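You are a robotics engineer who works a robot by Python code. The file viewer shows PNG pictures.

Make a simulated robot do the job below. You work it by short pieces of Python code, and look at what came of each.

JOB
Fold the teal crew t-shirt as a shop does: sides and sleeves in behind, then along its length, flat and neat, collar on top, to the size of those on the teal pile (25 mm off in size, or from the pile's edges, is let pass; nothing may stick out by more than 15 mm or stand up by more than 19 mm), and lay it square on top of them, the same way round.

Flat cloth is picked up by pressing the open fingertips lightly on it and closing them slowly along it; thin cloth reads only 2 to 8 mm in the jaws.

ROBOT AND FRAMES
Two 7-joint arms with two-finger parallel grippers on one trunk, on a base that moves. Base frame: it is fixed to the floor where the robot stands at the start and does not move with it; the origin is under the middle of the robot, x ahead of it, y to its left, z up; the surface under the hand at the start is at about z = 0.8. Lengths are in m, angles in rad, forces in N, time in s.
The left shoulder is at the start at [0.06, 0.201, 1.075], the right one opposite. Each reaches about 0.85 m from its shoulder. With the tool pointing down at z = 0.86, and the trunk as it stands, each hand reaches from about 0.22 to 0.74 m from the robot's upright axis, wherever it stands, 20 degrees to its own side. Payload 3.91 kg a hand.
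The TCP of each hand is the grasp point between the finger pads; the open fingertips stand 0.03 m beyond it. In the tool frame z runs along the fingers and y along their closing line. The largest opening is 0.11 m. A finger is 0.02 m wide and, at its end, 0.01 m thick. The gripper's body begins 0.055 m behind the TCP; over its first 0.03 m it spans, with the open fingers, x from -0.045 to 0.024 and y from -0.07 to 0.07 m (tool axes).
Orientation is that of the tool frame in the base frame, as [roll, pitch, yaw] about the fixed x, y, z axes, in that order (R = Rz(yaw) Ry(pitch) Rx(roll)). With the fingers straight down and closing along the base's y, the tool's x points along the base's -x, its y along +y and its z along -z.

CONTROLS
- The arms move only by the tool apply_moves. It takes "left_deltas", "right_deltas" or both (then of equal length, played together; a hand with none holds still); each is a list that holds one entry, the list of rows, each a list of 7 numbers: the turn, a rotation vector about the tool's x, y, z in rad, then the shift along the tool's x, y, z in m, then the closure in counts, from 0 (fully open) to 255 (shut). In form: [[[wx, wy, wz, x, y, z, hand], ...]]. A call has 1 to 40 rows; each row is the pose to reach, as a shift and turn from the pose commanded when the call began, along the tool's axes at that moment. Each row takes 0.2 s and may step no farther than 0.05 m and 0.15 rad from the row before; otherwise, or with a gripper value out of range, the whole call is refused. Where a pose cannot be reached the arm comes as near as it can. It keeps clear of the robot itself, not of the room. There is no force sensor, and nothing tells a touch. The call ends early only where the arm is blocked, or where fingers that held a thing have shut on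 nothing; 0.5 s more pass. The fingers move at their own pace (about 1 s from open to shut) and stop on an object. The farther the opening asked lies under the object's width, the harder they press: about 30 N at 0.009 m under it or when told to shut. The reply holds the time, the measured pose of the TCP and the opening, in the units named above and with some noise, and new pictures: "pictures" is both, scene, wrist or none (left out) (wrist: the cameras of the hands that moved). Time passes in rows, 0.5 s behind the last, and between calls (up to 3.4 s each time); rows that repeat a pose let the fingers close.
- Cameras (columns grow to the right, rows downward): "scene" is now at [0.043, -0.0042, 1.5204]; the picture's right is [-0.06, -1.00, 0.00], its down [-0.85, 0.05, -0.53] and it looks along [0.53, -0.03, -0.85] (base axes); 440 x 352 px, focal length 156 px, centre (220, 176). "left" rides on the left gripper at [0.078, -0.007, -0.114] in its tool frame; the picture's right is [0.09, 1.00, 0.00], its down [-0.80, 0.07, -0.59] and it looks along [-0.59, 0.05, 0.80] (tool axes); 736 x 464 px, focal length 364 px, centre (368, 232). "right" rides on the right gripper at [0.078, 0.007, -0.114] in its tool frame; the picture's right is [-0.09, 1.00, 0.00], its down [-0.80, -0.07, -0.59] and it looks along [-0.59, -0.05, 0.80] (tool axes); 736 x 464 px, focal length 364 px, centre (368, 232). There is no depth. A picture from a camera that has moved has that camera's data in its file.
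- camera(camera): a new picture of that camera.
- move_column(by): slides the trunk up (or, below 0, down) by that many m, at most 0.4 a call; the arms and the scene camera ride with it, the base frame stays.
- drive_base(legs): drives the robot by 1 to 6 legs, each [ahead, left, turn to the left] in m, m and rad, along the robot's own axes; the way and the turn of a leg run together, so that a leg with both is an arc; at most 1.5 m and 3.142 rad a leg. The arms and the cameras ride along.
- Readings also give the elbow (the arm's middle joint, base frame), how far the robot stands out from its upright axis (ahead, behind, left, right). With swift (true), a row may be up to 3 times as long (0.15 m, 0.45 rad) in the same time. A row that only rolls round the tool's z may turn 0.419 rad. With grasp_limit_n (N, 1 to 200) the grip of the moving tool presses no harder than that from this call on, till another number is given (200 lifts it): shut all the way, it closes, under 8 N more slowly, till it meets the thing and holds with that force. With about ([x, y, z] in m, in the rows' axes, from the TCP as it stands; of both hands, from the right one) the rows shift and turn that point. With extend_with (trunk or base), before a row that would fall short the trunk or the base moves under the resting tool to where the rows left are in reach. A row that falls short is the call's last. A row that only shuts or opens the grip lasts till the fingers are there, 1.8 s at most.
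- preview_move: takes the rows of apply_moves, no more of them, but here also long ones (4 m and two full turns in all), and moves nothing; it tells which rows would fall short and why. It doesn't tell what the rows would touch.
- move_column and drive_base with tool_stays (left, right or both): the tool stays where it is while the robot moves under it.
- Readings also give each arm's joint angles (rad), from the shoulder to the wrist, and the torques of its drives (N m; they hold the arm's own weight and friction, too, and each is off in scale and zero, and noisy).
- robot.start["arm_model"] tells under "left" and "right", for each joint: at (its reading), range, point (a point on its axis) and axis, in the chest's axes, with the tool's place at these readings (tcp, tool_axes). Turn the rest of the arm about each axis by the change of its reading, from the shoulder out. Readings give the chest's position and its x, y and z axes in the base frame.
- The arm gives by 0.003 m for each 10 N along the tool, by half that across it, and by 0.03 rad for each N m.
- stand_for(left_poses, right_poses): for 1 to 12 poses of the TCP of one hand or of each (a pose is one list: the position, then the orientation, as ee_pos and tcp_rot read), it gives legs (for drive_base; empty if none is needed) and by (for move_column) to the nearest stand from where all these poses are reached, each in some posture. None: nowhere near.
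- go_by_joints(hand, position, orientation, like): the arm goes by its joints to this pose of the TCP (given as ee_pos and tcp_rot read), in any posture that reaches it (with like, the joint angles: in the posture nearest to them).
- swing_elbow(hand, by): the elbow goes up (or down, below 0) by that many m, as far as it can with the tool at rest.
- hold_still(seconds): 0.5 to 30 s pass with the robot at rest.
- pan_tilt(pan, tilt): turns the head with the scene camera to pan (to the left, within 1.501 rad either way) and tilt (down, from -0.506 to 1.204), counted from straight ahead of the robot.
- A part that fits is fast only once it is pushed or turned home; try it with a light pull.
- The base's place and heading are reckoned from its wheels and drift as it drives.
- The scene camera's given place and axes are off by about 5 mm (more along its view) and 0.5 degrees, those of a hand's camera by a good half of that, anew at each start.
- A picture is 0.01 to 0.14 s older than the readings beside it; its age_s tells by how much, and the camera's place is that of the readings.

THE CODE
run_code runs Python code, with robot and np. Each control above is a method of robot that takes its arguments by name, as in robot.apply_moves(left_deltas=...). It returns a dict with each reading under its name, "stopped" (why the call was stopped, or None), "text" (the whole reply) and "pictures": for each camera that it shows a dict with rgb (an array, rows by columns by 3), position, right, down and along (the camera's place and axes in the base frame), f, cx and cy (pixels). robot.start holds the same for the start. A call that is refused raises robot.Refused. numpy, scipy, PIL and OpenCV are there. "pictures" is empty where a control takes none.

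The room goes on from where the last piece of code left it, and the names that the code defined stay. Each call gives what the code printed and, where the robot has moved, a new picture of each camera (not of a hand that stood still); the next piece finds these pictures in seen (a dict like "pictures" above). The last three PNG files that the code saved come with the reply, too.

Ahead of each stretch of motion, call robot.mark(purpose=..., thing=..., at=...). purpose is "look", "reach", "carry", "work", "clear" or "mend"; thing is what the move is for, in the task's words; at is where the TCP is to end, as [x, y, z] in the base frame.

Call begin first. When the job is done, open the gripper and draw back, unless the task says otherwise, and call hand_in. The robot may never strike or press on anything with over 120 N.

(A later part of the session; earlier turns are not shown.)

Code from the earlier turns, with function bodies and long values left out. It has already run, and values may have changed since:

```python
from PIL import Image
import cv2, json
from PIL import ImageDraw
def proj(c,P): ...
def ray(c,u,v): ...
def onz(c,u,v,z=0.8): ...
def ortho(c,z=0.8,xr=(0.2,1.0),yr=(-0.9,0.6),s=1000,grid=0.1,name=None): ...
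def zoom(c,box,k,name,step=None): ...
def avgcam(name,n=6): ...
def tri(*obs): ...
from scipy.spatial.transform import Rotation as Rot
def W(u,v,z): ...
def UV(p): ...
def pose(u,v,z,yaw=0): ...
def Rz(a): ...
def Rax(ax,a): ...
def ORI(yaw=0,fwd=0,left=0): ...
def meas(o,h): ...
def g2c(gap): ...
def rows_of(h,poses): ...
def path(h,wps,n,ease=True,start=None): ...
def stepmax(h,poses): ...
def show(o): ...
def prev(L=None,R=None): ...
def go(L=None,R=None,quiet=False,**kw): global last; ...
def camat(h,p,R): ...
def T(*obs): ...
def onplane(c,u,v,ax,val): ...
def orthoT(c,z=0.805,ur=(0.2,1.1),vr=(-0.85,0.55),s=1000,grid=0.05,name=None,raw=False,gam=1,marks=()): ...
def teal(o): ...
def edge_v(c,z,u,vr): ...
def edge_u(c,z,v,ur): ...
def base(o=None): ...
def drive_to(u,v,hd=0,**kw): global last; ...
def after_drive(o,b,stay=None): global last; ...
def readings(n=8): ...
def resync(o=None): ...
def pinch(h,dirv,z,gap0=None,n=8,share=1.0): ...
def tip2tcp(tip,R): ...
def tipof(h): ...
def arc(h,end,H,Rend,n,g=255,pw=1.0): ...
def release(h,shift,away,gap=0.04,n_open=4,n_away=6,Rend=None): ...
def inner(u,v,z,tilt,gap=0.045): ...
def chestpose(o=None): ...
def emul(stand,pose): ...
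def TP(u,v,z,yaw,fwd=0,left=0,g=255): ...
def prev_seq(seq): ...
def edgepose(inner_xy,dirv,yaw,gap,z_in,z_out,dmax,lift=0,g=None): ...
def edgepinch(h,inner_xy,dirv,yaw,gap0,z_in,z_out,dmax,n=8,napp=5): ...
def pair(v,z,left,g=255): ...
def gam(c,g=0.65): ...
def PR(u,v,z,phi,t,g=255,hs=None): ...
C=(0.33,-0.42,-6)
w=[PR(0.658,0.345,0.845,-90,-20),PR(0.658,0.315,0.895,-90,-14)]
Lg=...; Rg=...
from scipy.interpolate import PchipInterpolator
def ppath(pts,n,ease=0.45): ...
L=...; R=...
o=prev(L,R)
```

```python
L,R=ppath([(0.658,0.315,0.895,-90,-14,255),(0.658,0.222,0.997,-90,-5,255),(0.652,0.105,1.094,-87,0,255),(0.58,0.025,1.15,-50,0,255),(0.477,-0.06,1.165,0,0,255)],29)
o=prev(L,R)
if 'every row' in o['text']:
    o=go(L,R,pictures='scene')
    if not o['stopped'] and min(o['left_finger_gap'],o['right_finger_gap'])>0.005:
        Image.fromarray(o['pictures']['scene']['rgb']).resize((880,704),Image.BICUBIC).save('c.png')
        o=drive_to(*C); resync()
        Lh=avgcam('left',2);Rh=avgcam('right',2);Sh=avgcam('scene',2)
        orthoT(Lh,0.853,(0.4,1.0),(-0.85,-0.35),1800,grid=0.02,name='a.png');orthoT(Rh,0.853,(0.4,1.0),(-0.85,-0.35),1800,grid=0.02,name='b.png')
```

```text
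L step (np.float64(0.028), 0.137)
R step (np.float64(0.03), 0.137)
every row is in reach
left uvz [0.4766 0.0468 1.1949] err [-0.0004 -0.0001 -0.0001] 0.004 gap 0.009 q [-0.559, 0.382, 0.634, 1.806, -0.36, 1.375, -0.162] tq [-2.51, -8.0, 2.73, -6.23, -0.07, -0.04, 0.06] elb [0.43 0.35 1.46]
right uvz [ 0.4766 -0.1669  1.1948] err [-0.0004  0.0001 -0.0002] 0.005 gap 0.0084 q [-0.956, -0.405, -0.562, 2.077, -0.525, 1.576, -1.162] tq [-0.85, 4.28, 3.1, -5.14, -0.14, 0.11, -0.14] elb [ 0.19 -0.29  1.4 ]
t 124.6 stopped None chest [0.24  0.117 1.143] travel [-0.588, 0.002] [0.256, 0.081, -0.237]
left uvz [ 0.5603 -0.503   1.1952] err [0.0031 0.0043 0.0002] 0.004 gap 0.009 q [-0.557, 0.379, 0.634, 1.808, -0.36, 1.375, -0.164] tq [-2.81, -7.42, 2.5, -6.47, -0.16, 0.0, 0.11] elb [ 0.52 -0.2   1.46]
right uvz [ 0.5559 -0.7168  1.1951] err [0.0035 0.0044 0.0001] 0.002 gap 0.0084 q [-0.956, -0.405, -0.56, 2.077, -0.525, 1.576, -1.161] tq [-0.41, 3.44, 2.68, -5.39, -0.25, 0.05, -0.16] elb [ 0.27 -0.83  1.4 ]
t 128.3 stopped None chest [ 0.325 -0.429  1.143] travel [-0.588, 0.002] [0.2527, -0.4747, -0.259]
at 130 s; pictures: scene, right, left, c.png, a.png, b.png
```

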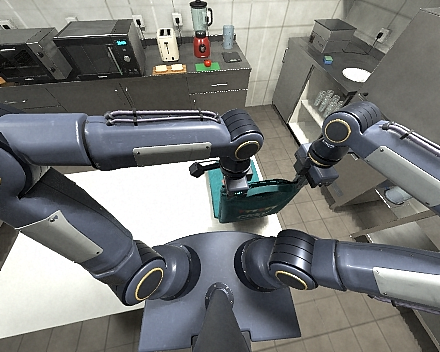

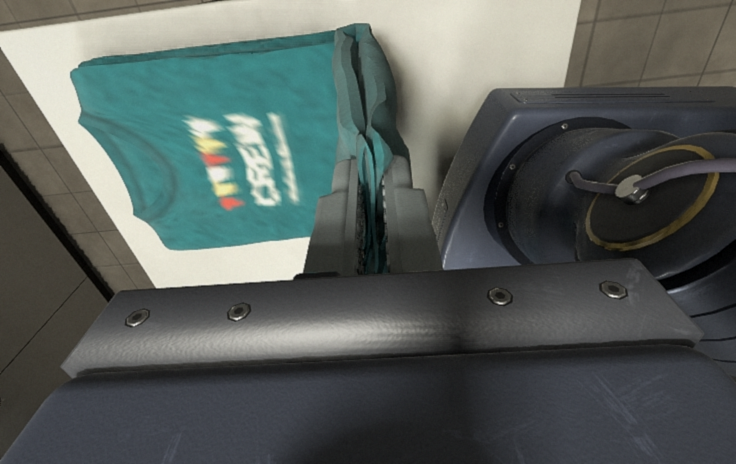

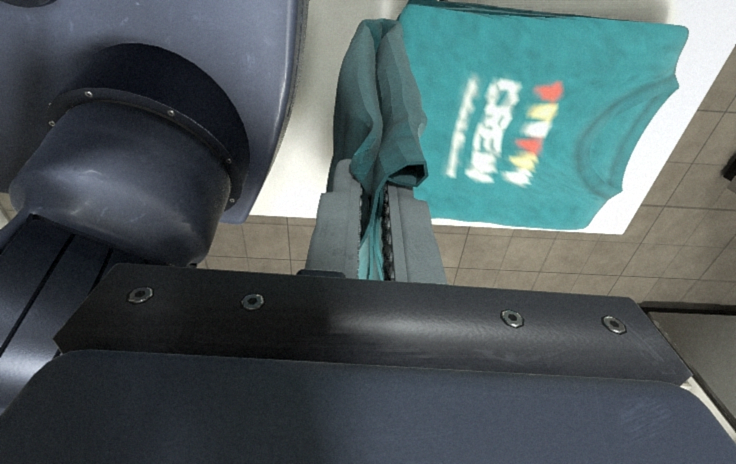

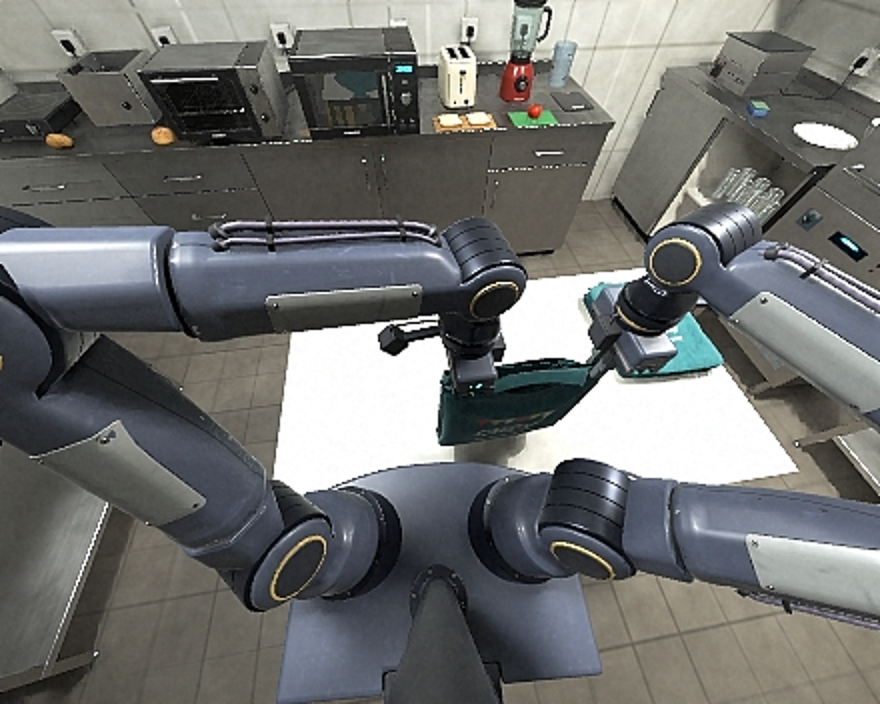

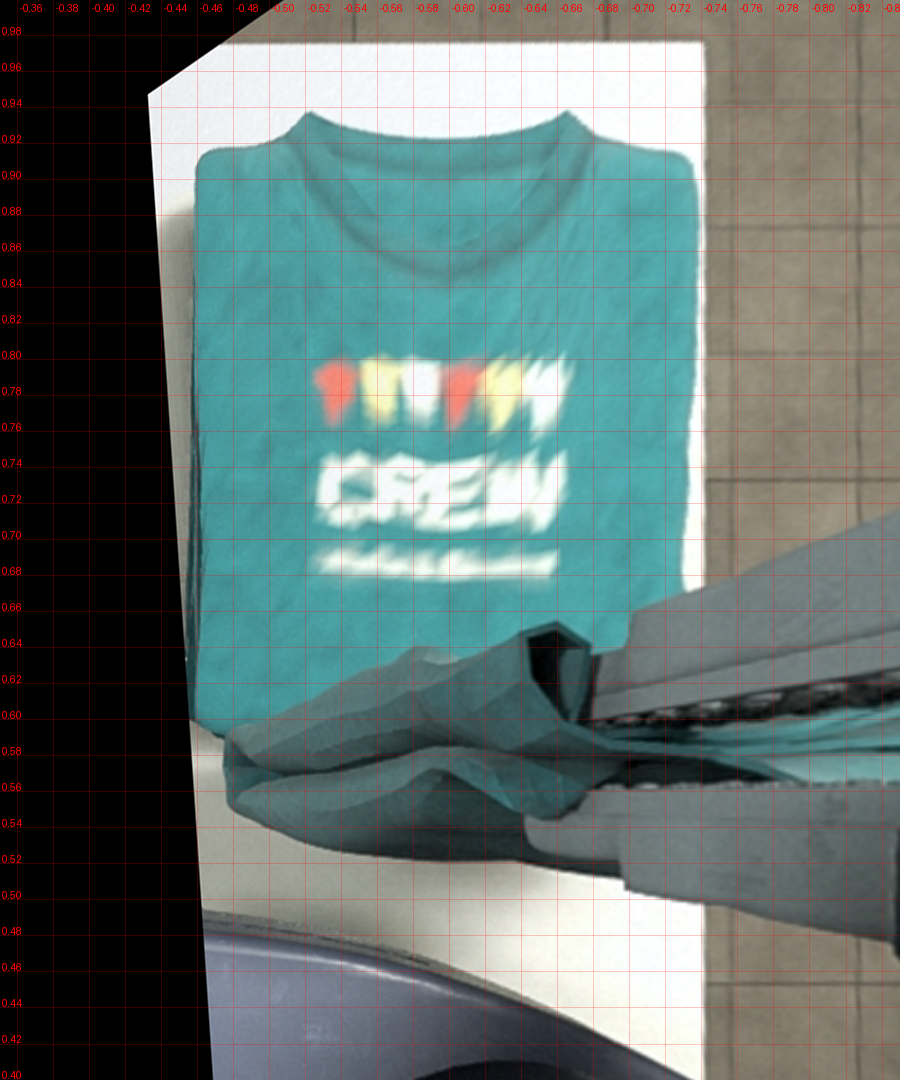

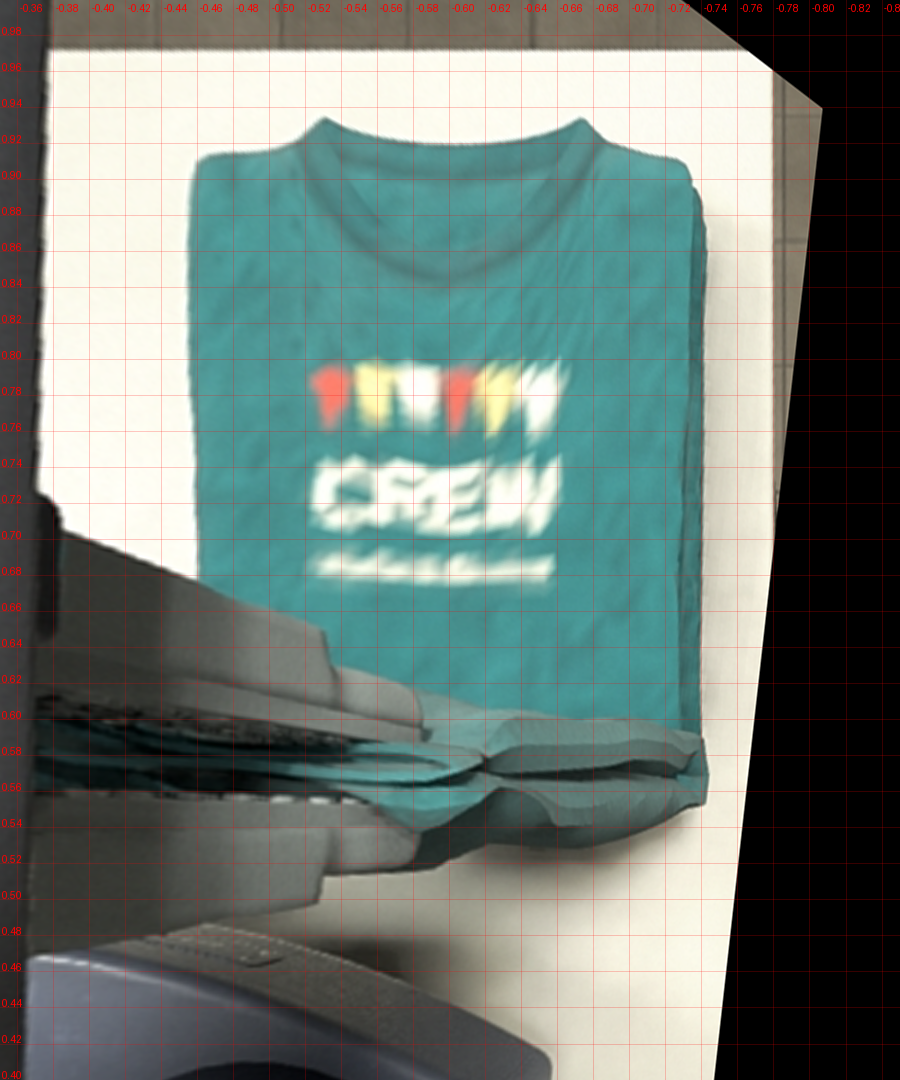

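```python
vc=-0.597
L,R=ppath([(0.558,-0.610,1.165,-1.2,0,255),(0.562,vc,1.113,0,0,255),(0.63,vc,1.083,0,7,255),(0.745,vc,0.990,0,17,255),(0.818,vc,0.917,0,24,255),(0.846,vc,0.888,0,27,255)],26)
o=prev(L,R)
if 'every row' in o['text']:
    o=go(L,R)
    Li=avgcam('left',3);Ri=avgcam('right',3);Si=avgcam('scene',3)
    orthoT(Li,0.865,(0.54,0.98),(-0.8,-0.4),2400,grid=0.02,name='a.png');orthoT(Ri,0.865,(0.54,0.98),(-0.8,-0.4),2400,grid=0.02,name='b.png');orthoT(Si,0.865,(0.5,1.0),(-0.85,-0.35),1800,name='c.png')
```

```text
L step (np.float64(0.023), 0.039)
R step (np.float64(0.023), 0.039)
every row is in reach
left uvz [ 0.8598 -0.4905  0.9146] err [ 0.0001 -0.0006 -0.0001] 0.003 gap 0.0087 q [-0.168, 1.415, 0.36, 0.756, -0.461, 1.573, -0.922] tq [-6.16, -19.01, 3.2, -4.46, 0.07, 0.37, -0.09] elb [ 0.73 -0.3   1.21]
right uvz [ 0.86   -0.7055  0.9143] err [ 0.0002 -0.0015 -0.0004] 0.005 gap 0.0084 q [-0.182, 1.293, -0.595, 0.85, 0.154, 1.524, -1.772] tq [-6.35, -20.14, -1.2, -4.33, -0.26, 0.53, -0.07] elb [ 0.68 -0.64  1.25]
t 137.6 stopped None chest [ 0.328 -0.429  1.143] travel [-0.588, 0.002] [0.2527, -0.4746, -0.259]
at 138 s; pictures: scene, right, left, a.png, b.png, c.png
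```

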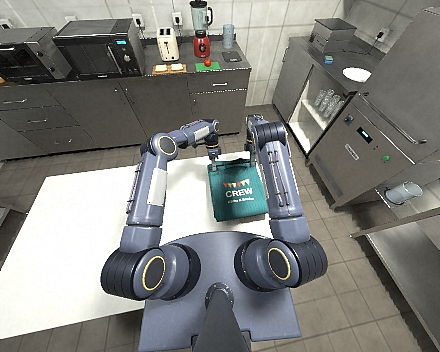

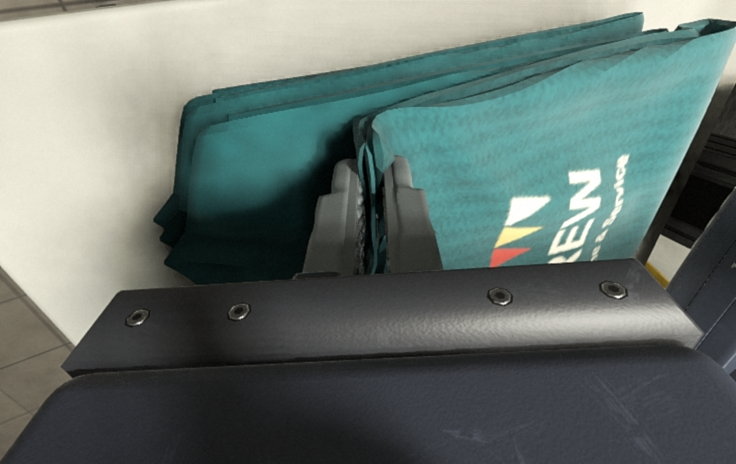

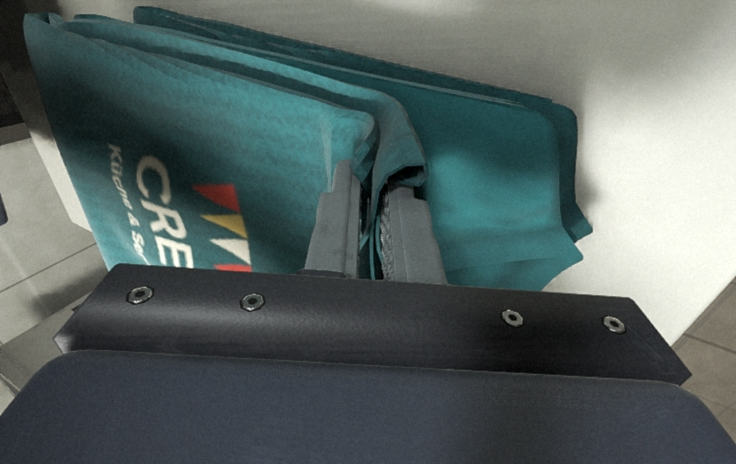

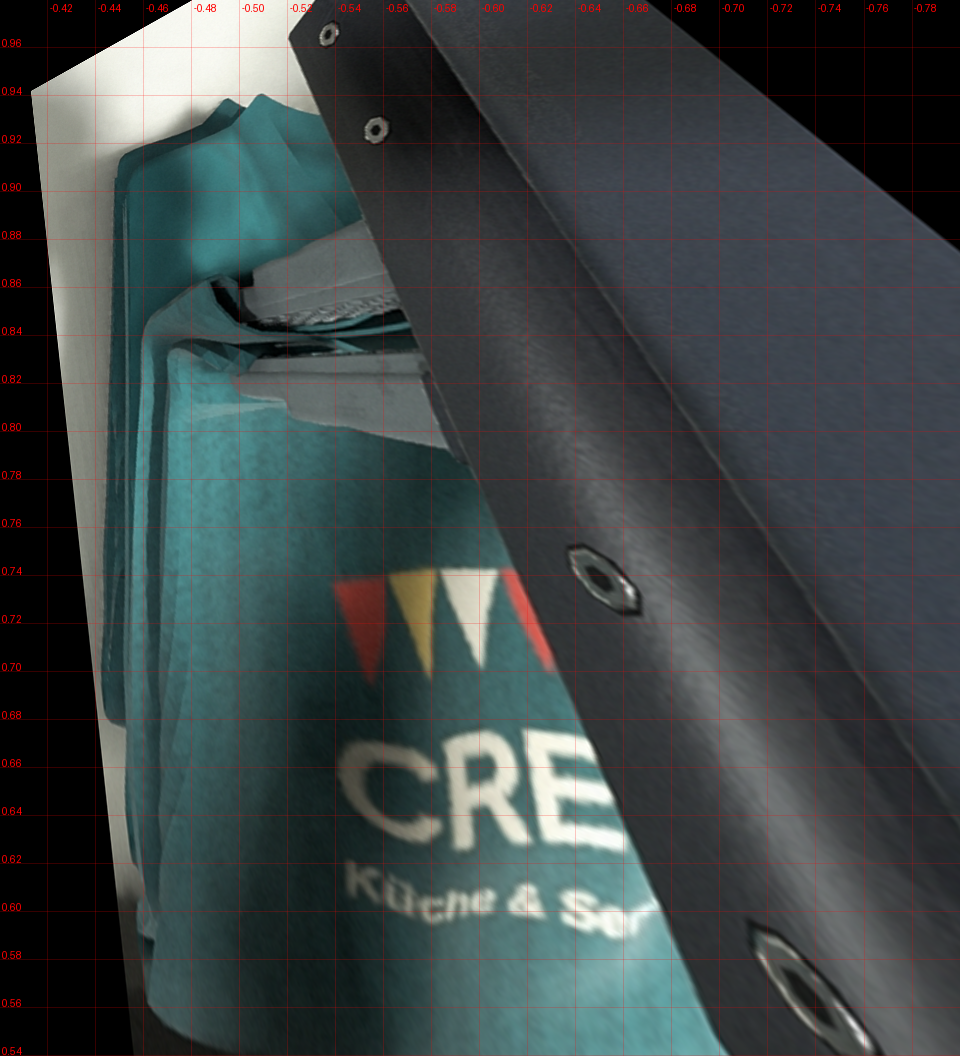

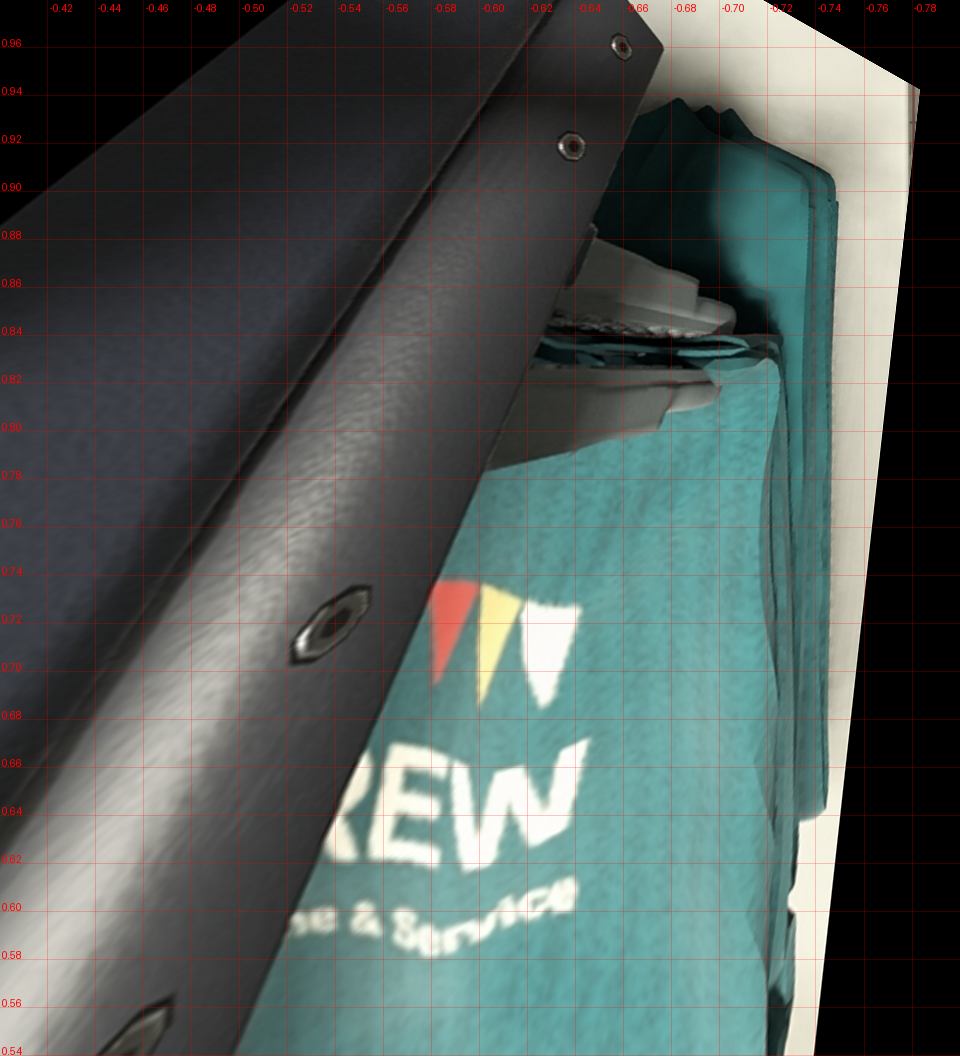

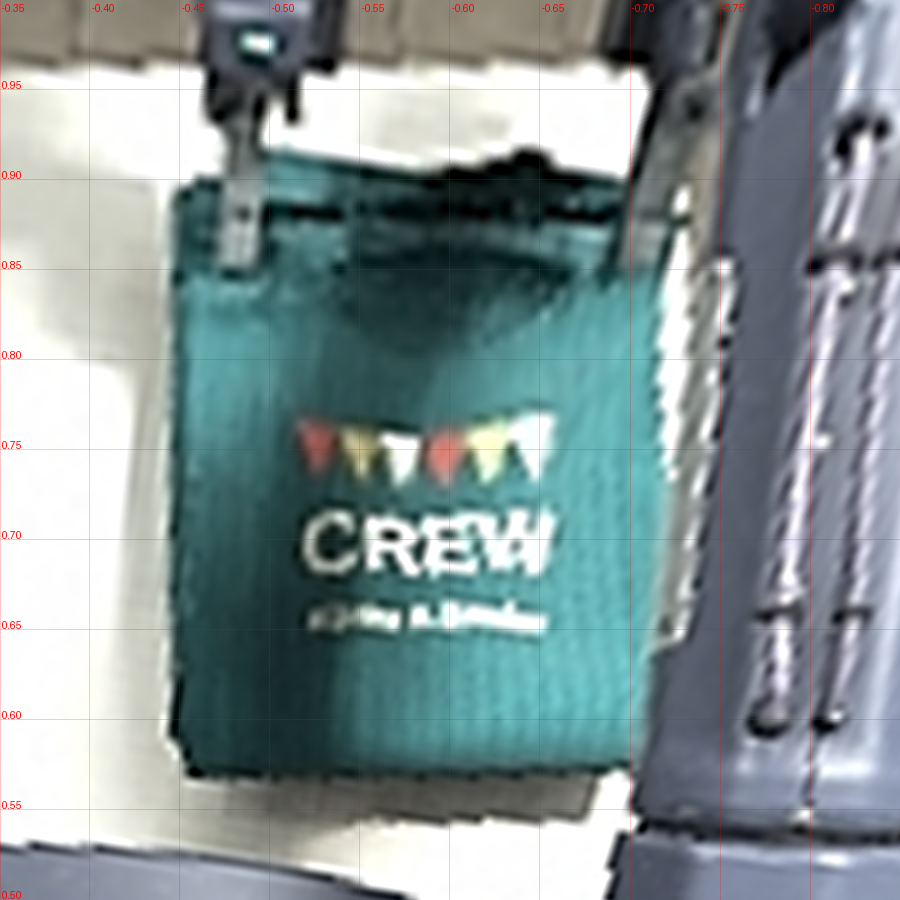

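```python
zoom(gam(Li,0.8),(0,0,300,290),4,'a.png',20);zoom(gam(Ri,0.8),(436,0,736,290),4,'b.png',20);zoom(Si,(195,145,280,230),12,'c.png',10)
```

```text
at 138 s; pictures: a.png, b.png, c.png
```

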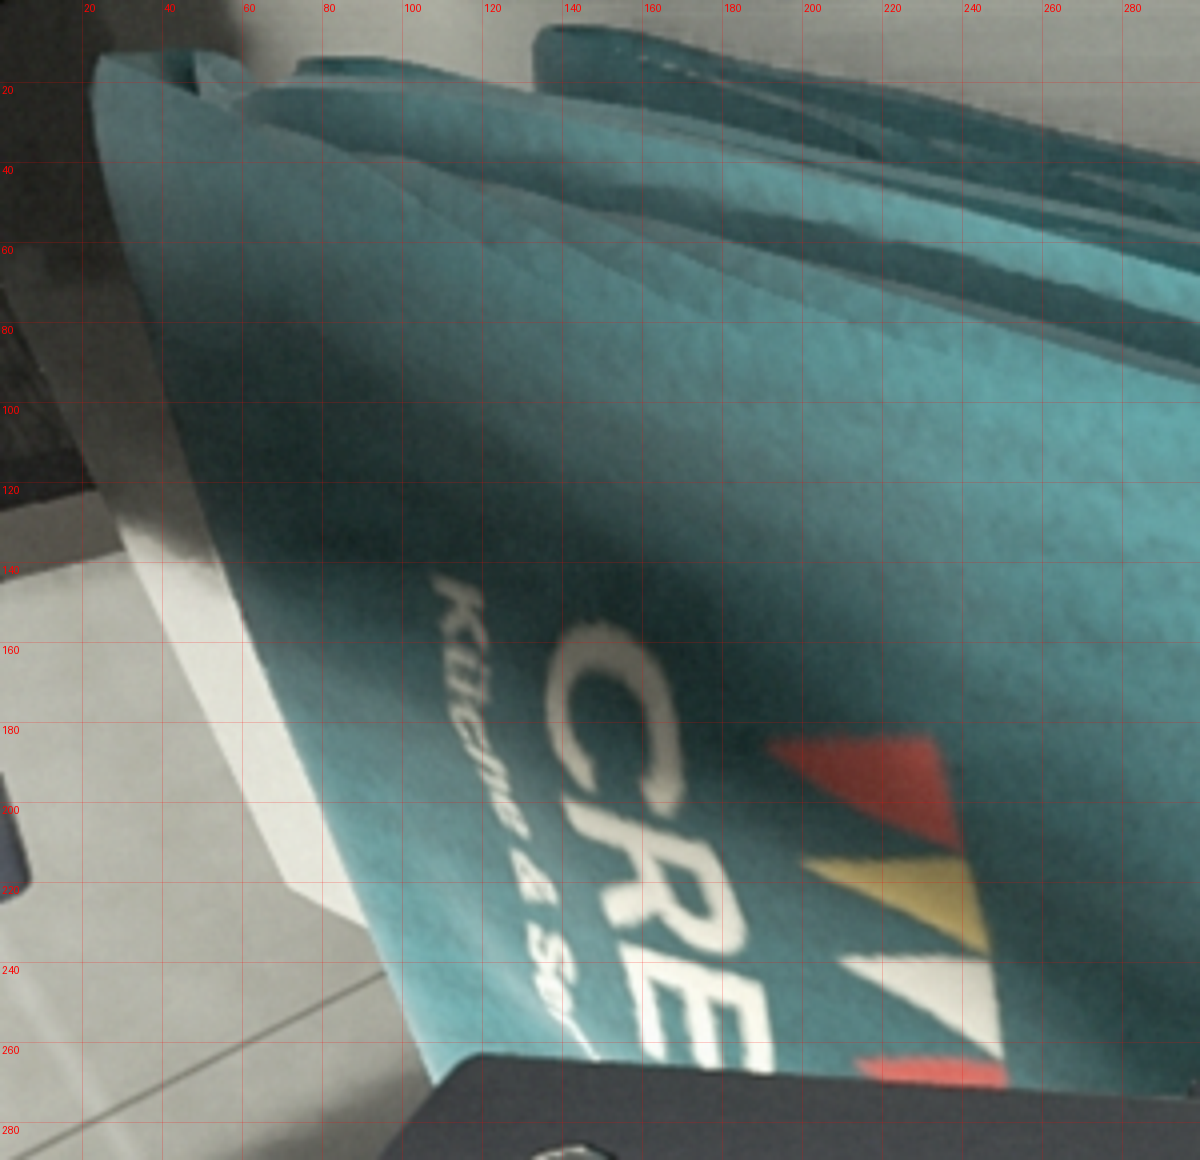

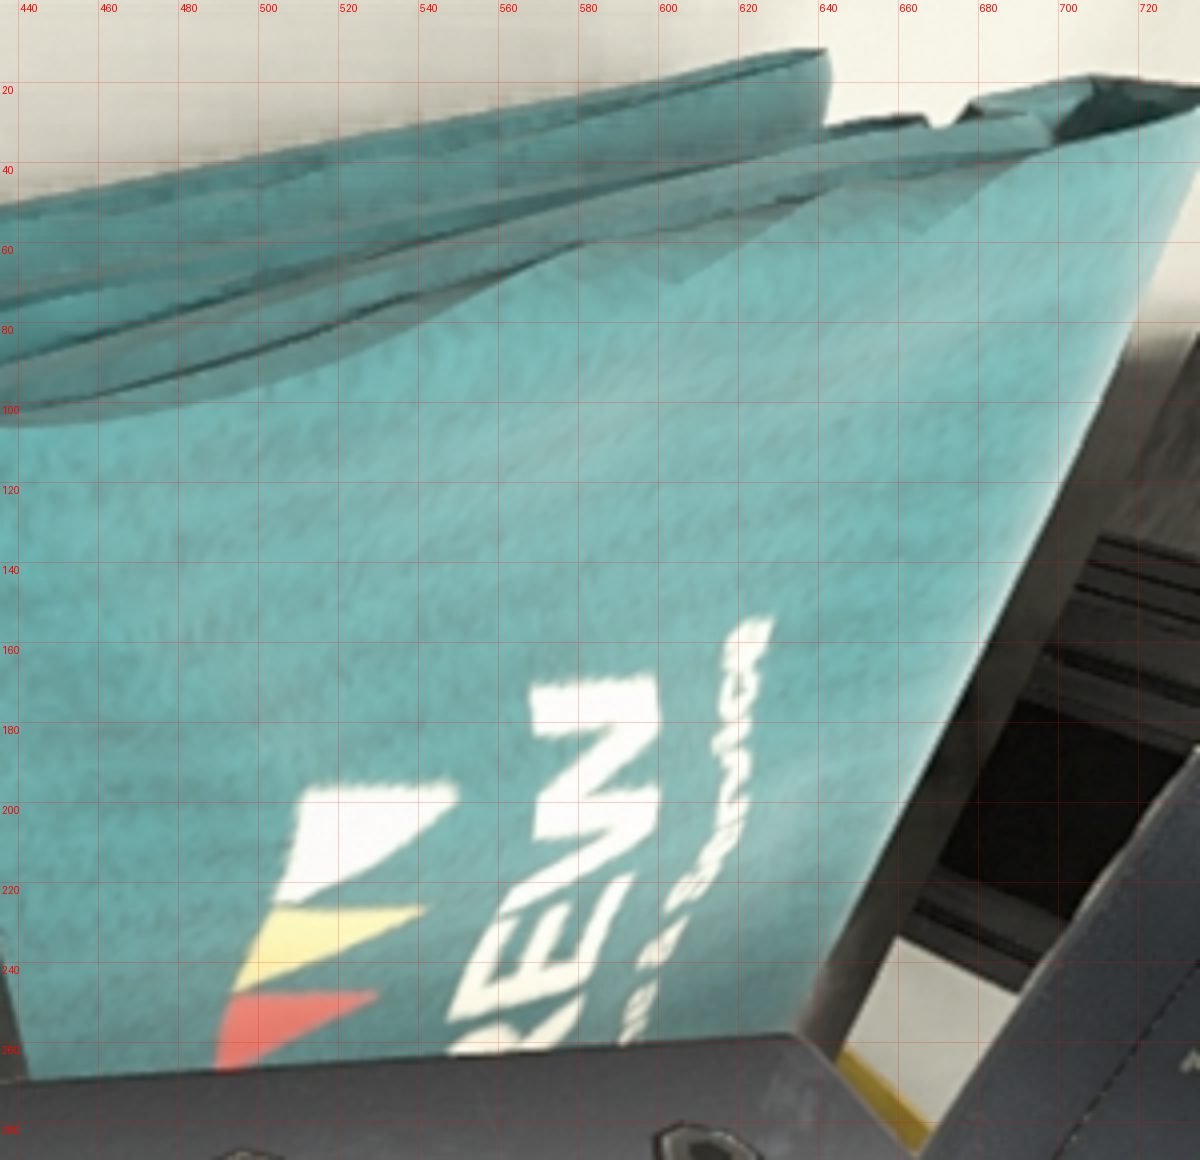

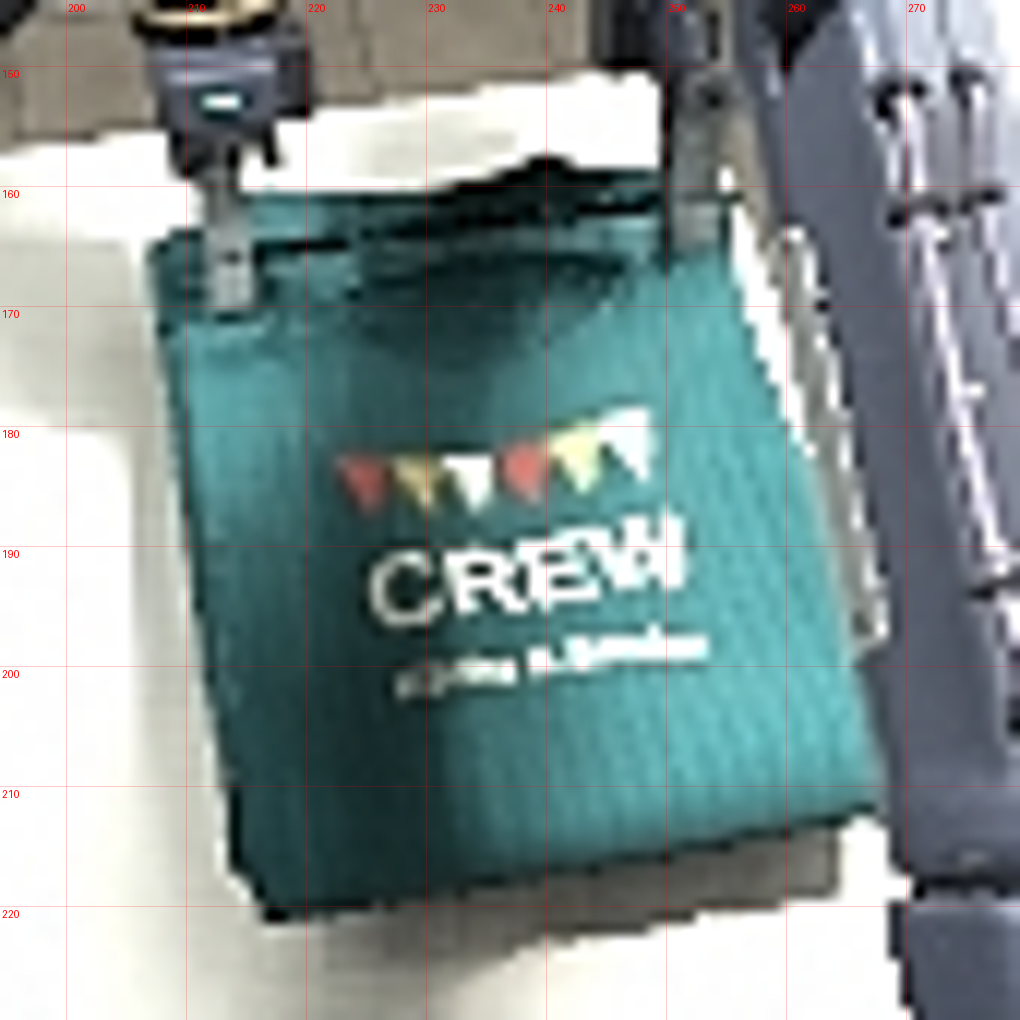

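```python
print('red4 tip',T((Li,212,264.5),(Ri,531,247.5)),T((Li,212,264.5),(Ri,531,247.5),(Si,238.5,186.5)))
print('red4 TL',T((Li,250,265),(Ri,489,267)))
print('E TL',T((Li,190,245),(Ri,547,255)))
print('&',T((Li,130,217),(Ri,601,236)))
print('red1 tip',T((Li,189,186),(Si,225.5,187.5)))
print('white6 tip',T((Ri,551,198),(Si,248,184.5)))
print('W TR',T((Ri,568,171),(Si,251,187.5)))
print('e end',T((Ri,628,154),(Si,253.5,198.5)))
print('K',T((Li,108,143),(Si,227.7,202.3)))
print('fold L',T((Li,23,14),(Si,216.5,221.3)))
print('pile NL', UV(onz(Li,134,8,0.805)),'pile NR',UV(onz(Ri,641,12,0.805)))
for z in (0.865,0.875,0.885): print(z,[UV(onz(Li,u,v,z))[:2].round(3).tolist() for u,v in [(23,20),(50,125),(107,268)]],[UV(onz(Ri,u,v,z))[:2].round(3).tolist() for u,v in [(735,30),(690,145),(637,255)]],[UV(onz(Si,u,v,z))[:2].round(3).tolist() for u,v in [(217,221.3),(240,217.3),(266,212.3)]])
```

```text
red4 tip (array([ 0.7198, -0.6056,  0.8823]), [[-1.7, 0.4], [-1.8, -0.4]]) (array([ 0.721 , -0.5988,  0.8821]), [[-1.9, -6.1], [-4.8, 7.0], [1.7, -0.1]])
red4 TL (array([ 0.7513, -0.5962,  0.8752]), [[-1.8, 0.3], [-1.8, -0.3]])
E TL (array([ 0.7032, -0.5925,  0.8848]), [[-2.1, 0.4], [-2.0, -0.5]])
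& (array([ 0.6447, -0.5879,  0.888 ]), [[-1.3, 0.3], [-1.3, -0.3]])
red1 tip (array([ 0.7258, -0.5274,  0.889 ]), [[-1.6, -7.9], [0.8, -0.6]])
white6 tip (array([ 0.7194, -0.6443,  0.8875]), [[-4.7, 7.6], [1.0, 0.4]])
W TR (array([ 0.7028, -0.6566,  0.8828]), [[-5.1, 7.9], [1.1, 0.4]])
e end (array([ 0.6425, -0.6523,  0.8839]), [[-5.1, 6.7], [1.1, 0.3]])
K (array([ 0.6466, -0.5232,  0.8848]), [[-1.6, -5.7], [0.7, -0.4]])
fold L (array([ 0.5687, -0.4571,  0.8691]), [[-2.6, -6.3], [0.8, -0.2]])
pile NL [ 0.59379989 -0.45648358  0.805     ] pile NR [ 0.54295161 -0.72868616  0.805     ]
0.865 [[0.556, -0.466], [0.529, -0.549], [0.516, -0.721]] [[0.52, -0.717], [0.505, -0.62], [0.508, -0.487]] [[0.569, -0.456], [0.57, -0.565], [0.574, -0.693]]
0.875 [[0.579, -0.463], [0.554, -0.54], [0.542, -0.701]] [[0.545, -0.721], [0.531, -0.631], [0.534, -0.506]] [[0.566, -0.456], [0.567, -0.563], [0.571, -0.689]]
0.885 [[0.601, -0.459], [0.578, -0.531], [0.567, -0.681]] [[0.569, -0.726], [0.557, -0.641], [0.56, -0.526]] [[0.563, -0.455], [0.565, -0.561], [0.568, -0.686]]
at 138 s; pictures: none, as the robot has not moved
```

```python
G=g2c(0.034)
L,R=ppath([(0.846,vc,0.888,0,27,255),(0.860,vc,0.881,0,27,255)],4)
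for gp in (0.017,0.026,0.034,0.034):
    a,b_=PR(0.860,vc,0.881,0,27,g2c(gp)); L.append(a);R.append(b_)
L2_,R2_=ppath([(0.860,vc,0.881,0,27,G),(0.878,vc,0.873,0,10,G),(0.905,vc,0.868,0,0,G),(0.95,vc,0.865,0,-3,G),(0.957,vc,0.885,0,-4,G),(0.90,vc,0.99,0,0,g2c(0.08))],22)
L+=L2_;R+=R2_
o=prev(L,R)
if 'every row' in o['text']:
    robot.mark(purpose='clear',thing='folded t-shirt on the pile: let go and smooth its shoulders',at=[float(x) for x in L[-1][0]])
    o=go(L,R)
    Lj=avgcam('left',4);Rj=avgcam('right',4);Sj=avgcam('scene',3)
    orthoT(gam(Lj,0.8),0.87,(0.54,0.98),(-0.8,-0.4),2400,grid=0.02,name='a.png');orthoT(gam(Rj,0.8),0.87,(0.54,0.98),(-0.8,-0.4),2400,grid=0.02,name='b.png');orthoT(Sj,0.87,(0.5,1.0),(-0.85,-0.35),1800,name='c.png')
```

```text
L step (np.float64(0.018), 0.075)
R step (np.float64(0.018), 0.075)
every row is in reach
left uvz [ 0.9003 -0.4908  1.02  ] err [ 0.0001 -0.0008  0.    ] 0.006 gap 0.08 q [-0.262, 1.068, 0.298, 1.059, -0.618, 1.258, -0.778] tq [-7.1, -17.38, 3.93, -5.31, -0.05, -0.12, -0.02] elb [ 0.69 -0.28  1.32]
right uvz [ 0.9004 -0.7055  1.02  ] err [ 0.0002 -0.0015  0.    ] 0.003 gap 0.0803 q [-0.344, 0.948, -0.632, 1.154, 0.168, 1.129, -1.798] tq [-6.1, -16.59, -0.81, -5.55, -0.04, 0.05, -0.03] elb [ 0.62 -0.64  1.36]
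t 154.3 stopped None chest [ 0.327 -0.429  1.143] travel [-0.588, 0.002] [0.2527, -0.4746, -0.259]
at 154 s; pictures: scene, right, left, a.png, b.png, c.png
```

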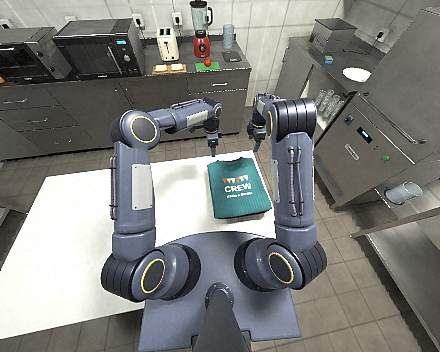

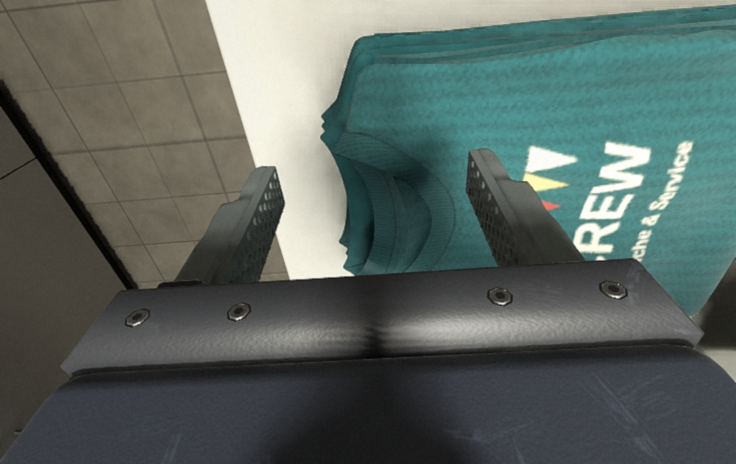

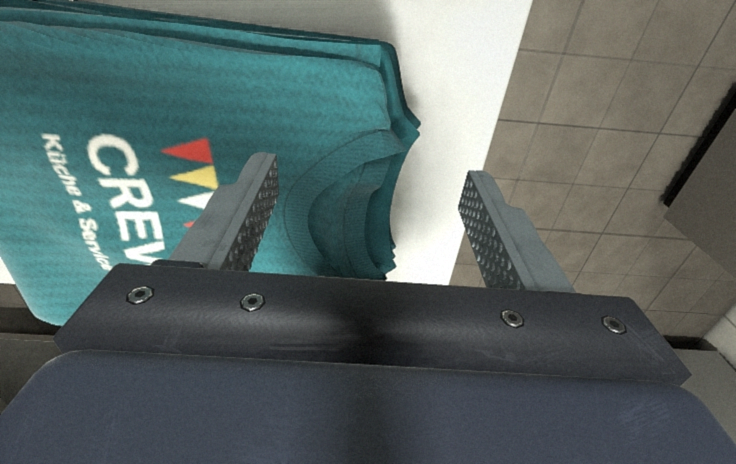

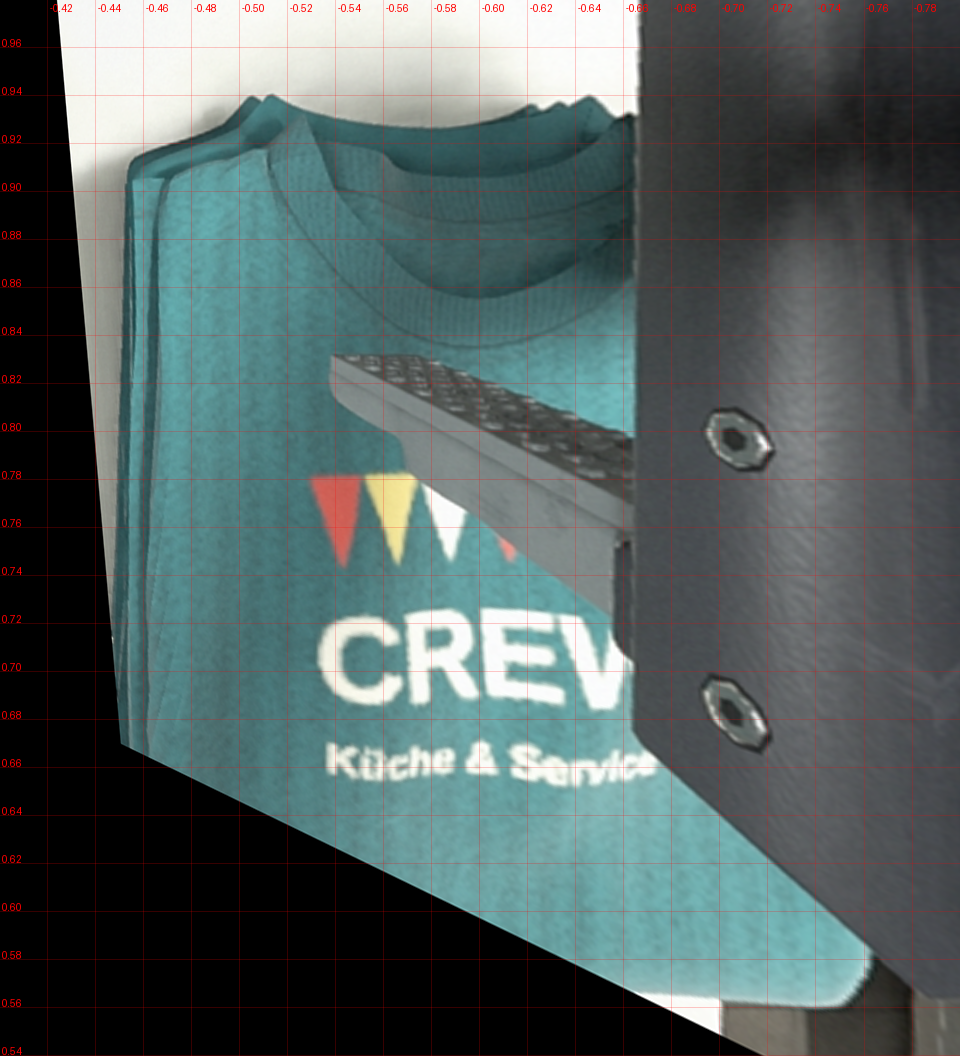

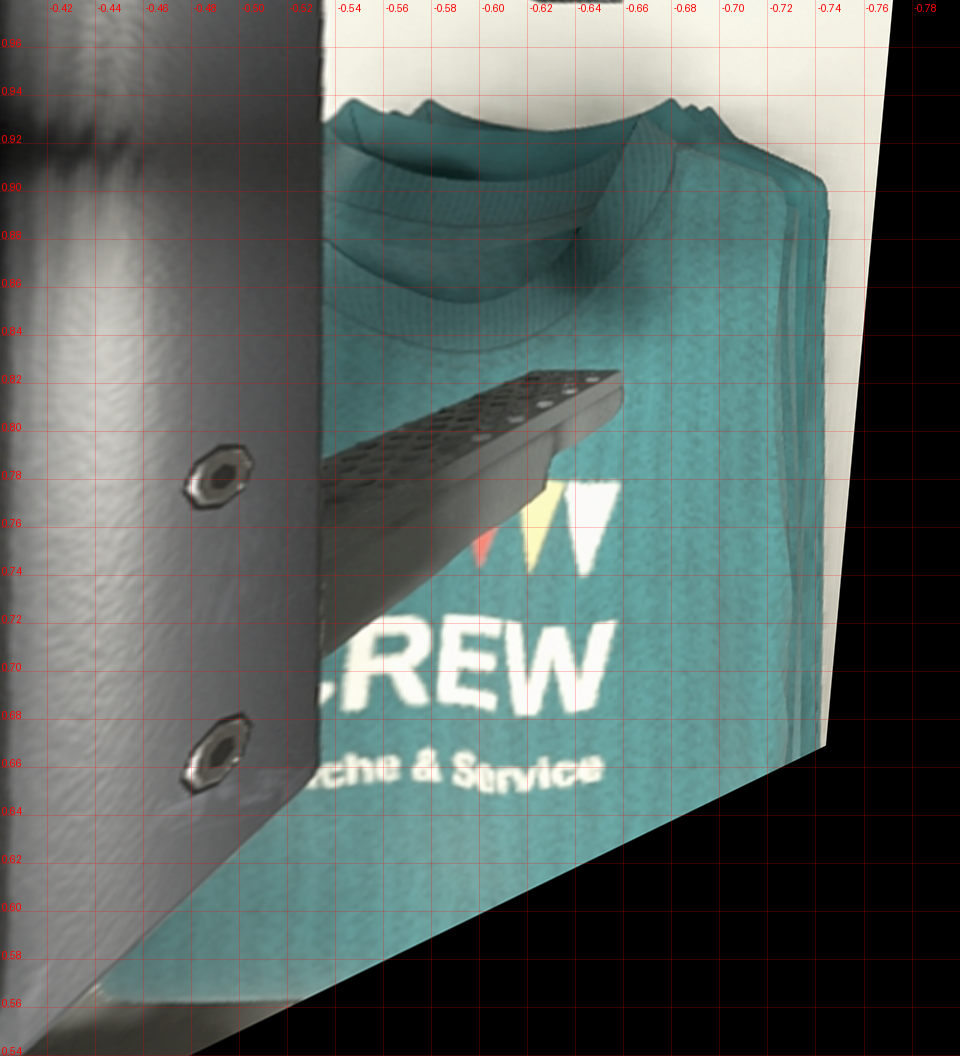

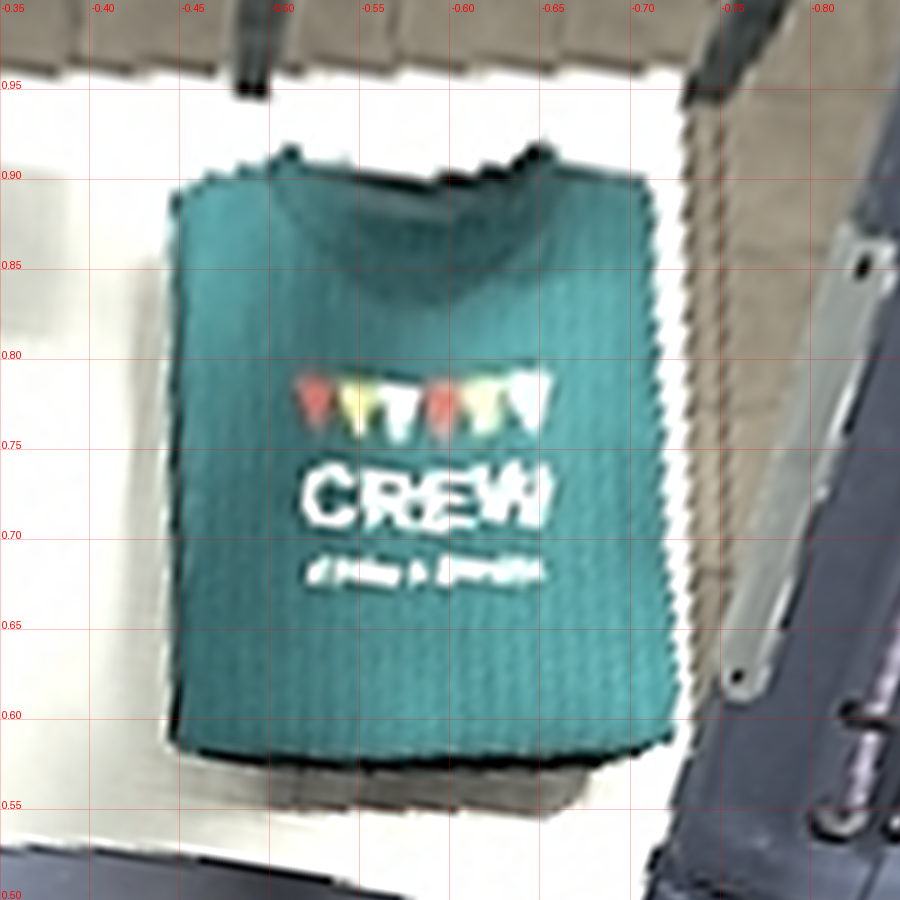

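```python
Lj=avgcam('left',10);Rj=avgcam('right',10)
def rotcam(c,rv):
    "turn a camera about its own axes (right,down,along)"
    Bm=np.stack([c['right'],c['down'],c['along']],1); Bm=Bm@Rot.from_rotvec(rv).as_matrix()
    d=dict(c); d['right'],d['down'],d['along']=Bm.T; return d
def hp(o,s1=0.8,s2=5):
    g=o.astype(np.float32).mean(-1); g=np.log(g+10); return cv2.GaussianBlur(g,(0,0),s1)-cv2.GaussianBlur(g,(0,0),s2)
def sweep(c1,c2,zs,ur,vr,s=1000,win=7,du=0.0):
    sc=[]
    for z in zs:
        a,U,V=orthoT(c1,z,(ur[0]+du/2,ur[1]+du/2),vr,s,raw=True); b,_,_=orthoT(c2,z,(ur[0]-du/2,ur[1]-du/2),vr,s,raw=True)
        a=hp(a);b=hp(b); Gs=lambda x:cv2.GaussianBlur(x,(0,0),win)
        sc.append(Gs(a*b)/np.sqrt(Gs(a*a)*Gs(b*b)+1e-12))
    sc=np.array(sc); return np.array(zs)[sc.argmax(0)],sc.max(0),U-du/2,V
# check of the method on the pile's own top (seen before the shirt was laid)
for du in (0.002,0.003,0.004):
    Z,Cf,U,V=sweep(Lh,Rh,np.arange(0.835,0.875,0.001),(0.66,0.94),(-0.73,-0.46),du=du)
    m=Cf>0.85; print(du,m.mean().round(3),np.percentile(Z[m],[5,50,95]).round(4),[round(float(np.median(Z[m&(abs(U-u)<0.012)])),4) for u in (0.685,0.72,0.78,0.85,0.92) if (m&(abs(U-u)<0.012)).any()])
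for du in (0.001,0.002,0.003):
    Z,Cf,U,V=sweep(Lj,Rj,np.arange(0.85,0.905,0.001),(0.56,0.95),(-0.75,-0.45),du=du)
    m=Cf>0.6; print(du,m.mean().round(3),np.percentile(Z[m],[5,50,95]).round(4))
import matplotlib; matplotlib.use('Agg'); import matplotlib.pyplot as plt
Z,Cf,U,V=sweep(Lj,Rj,np.arange(0.85,0.905,0.001),(0.56,0.95),(-0.75,-0.45),du=0.002)
plt.figure(figsize=(9,10)); plt.imshow(np.where(Cf>0.5,Z,np.nan),extent=(-0.45,-0.75,0.56,0.95),cmap='turbo',vmin=0.855,vmax=0.9); plt.colorbar(); plt.savefig('a.png')
```

```text
0.002 0.601 [0.842 0.855 0.857] [0.855, 0.855, 0.856, 0.855, 0.85]
0.003 0.63 [0.844 0.855 0.857] [0.856, 0.856, 0.857, 0.854, 0.846]
0.004 0.554 [0.842 0.855 0.858] [0.856, 0.856, 0.857, 0.856, 0.847]
0.001 0.132 [0.857 0.879 0.896]
0.002 0.138 [0.858 0.882 0.896]
0.003 0.127 [0.856 0.883 0.896]
Traceback (most recent call last):
  File "code52", line 23, in <module>
    import matplotlib; matplotlib.use('Agg'); import matplotlib.pyplot as plt
    ^^^^^^^^^^^^^^^^^
ModuleNotFoundError: No module named 'matplotlib'
at 154 s; pictures: none, as the robot has not moved
```

```python
def hmap(Z,ok,ur,vr,name,lo=0.855,hi=0.9,k=2.5,bg=None):
    x=np.clip((Z-lo)/(hi-lo),0,1); im=cv2.applyColorMap((x*255).astype(np.uint8),cv2.COLORMAP_TURBO)[...,::-1].copy()
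    im[~ok]=0 if bg is None else (bg[~ok]*0.4).astype(np.uint8)
    im=Image.fromarray(im).resize((int(im.shape[1]*k),int(im.shape[0]*k)),Image.NEAREST); d=ImageDraw.Draw(im)
    for u in np.arange(ur[0]+0.02,ur[1],0.025):
        for v in np.arange(vr[0]+0.02,vr[1],0.025):
            i=int((ur[1]-u)*1000);j=int((vr[1]-v)*1000)
            if ok[i,j]: d.text((j*k-8,i*k-5),'%d'%round((Z[i,j]-0.8)*1000),fill=(0,0,0))
    for u in np.arange(0.6,ur[1],0.05): d.text((0,(ur[1]-u)*1000*k),'%.2f'%u,fill=(255,255,255))
    for v in np.arange(-0.7,vr[1],0.05): d.text(((vr[1]-v)*1000*k,0),'%.2f'%v,fill=(255,255,255))
    im.save(name)
Z,Cf,U,V=sweep(Lj,Rj,np.arange(0.85,0.905,0.001),(0.56,0.95),(-0.75,-0.45),du=0.002)
hmap(Z,Cf>0.5,(0.56,0.95),(-0.75,-0.45),'a.png')
zoom(gam(Lj,0.75),(0,0,440,330),3,'b.png',100);zoom(gam(Rj,0.75),(300,0,736,330),3,'c.png',100)
```

```text
at 154 s; pictures: a.png, b.png, c.png
```

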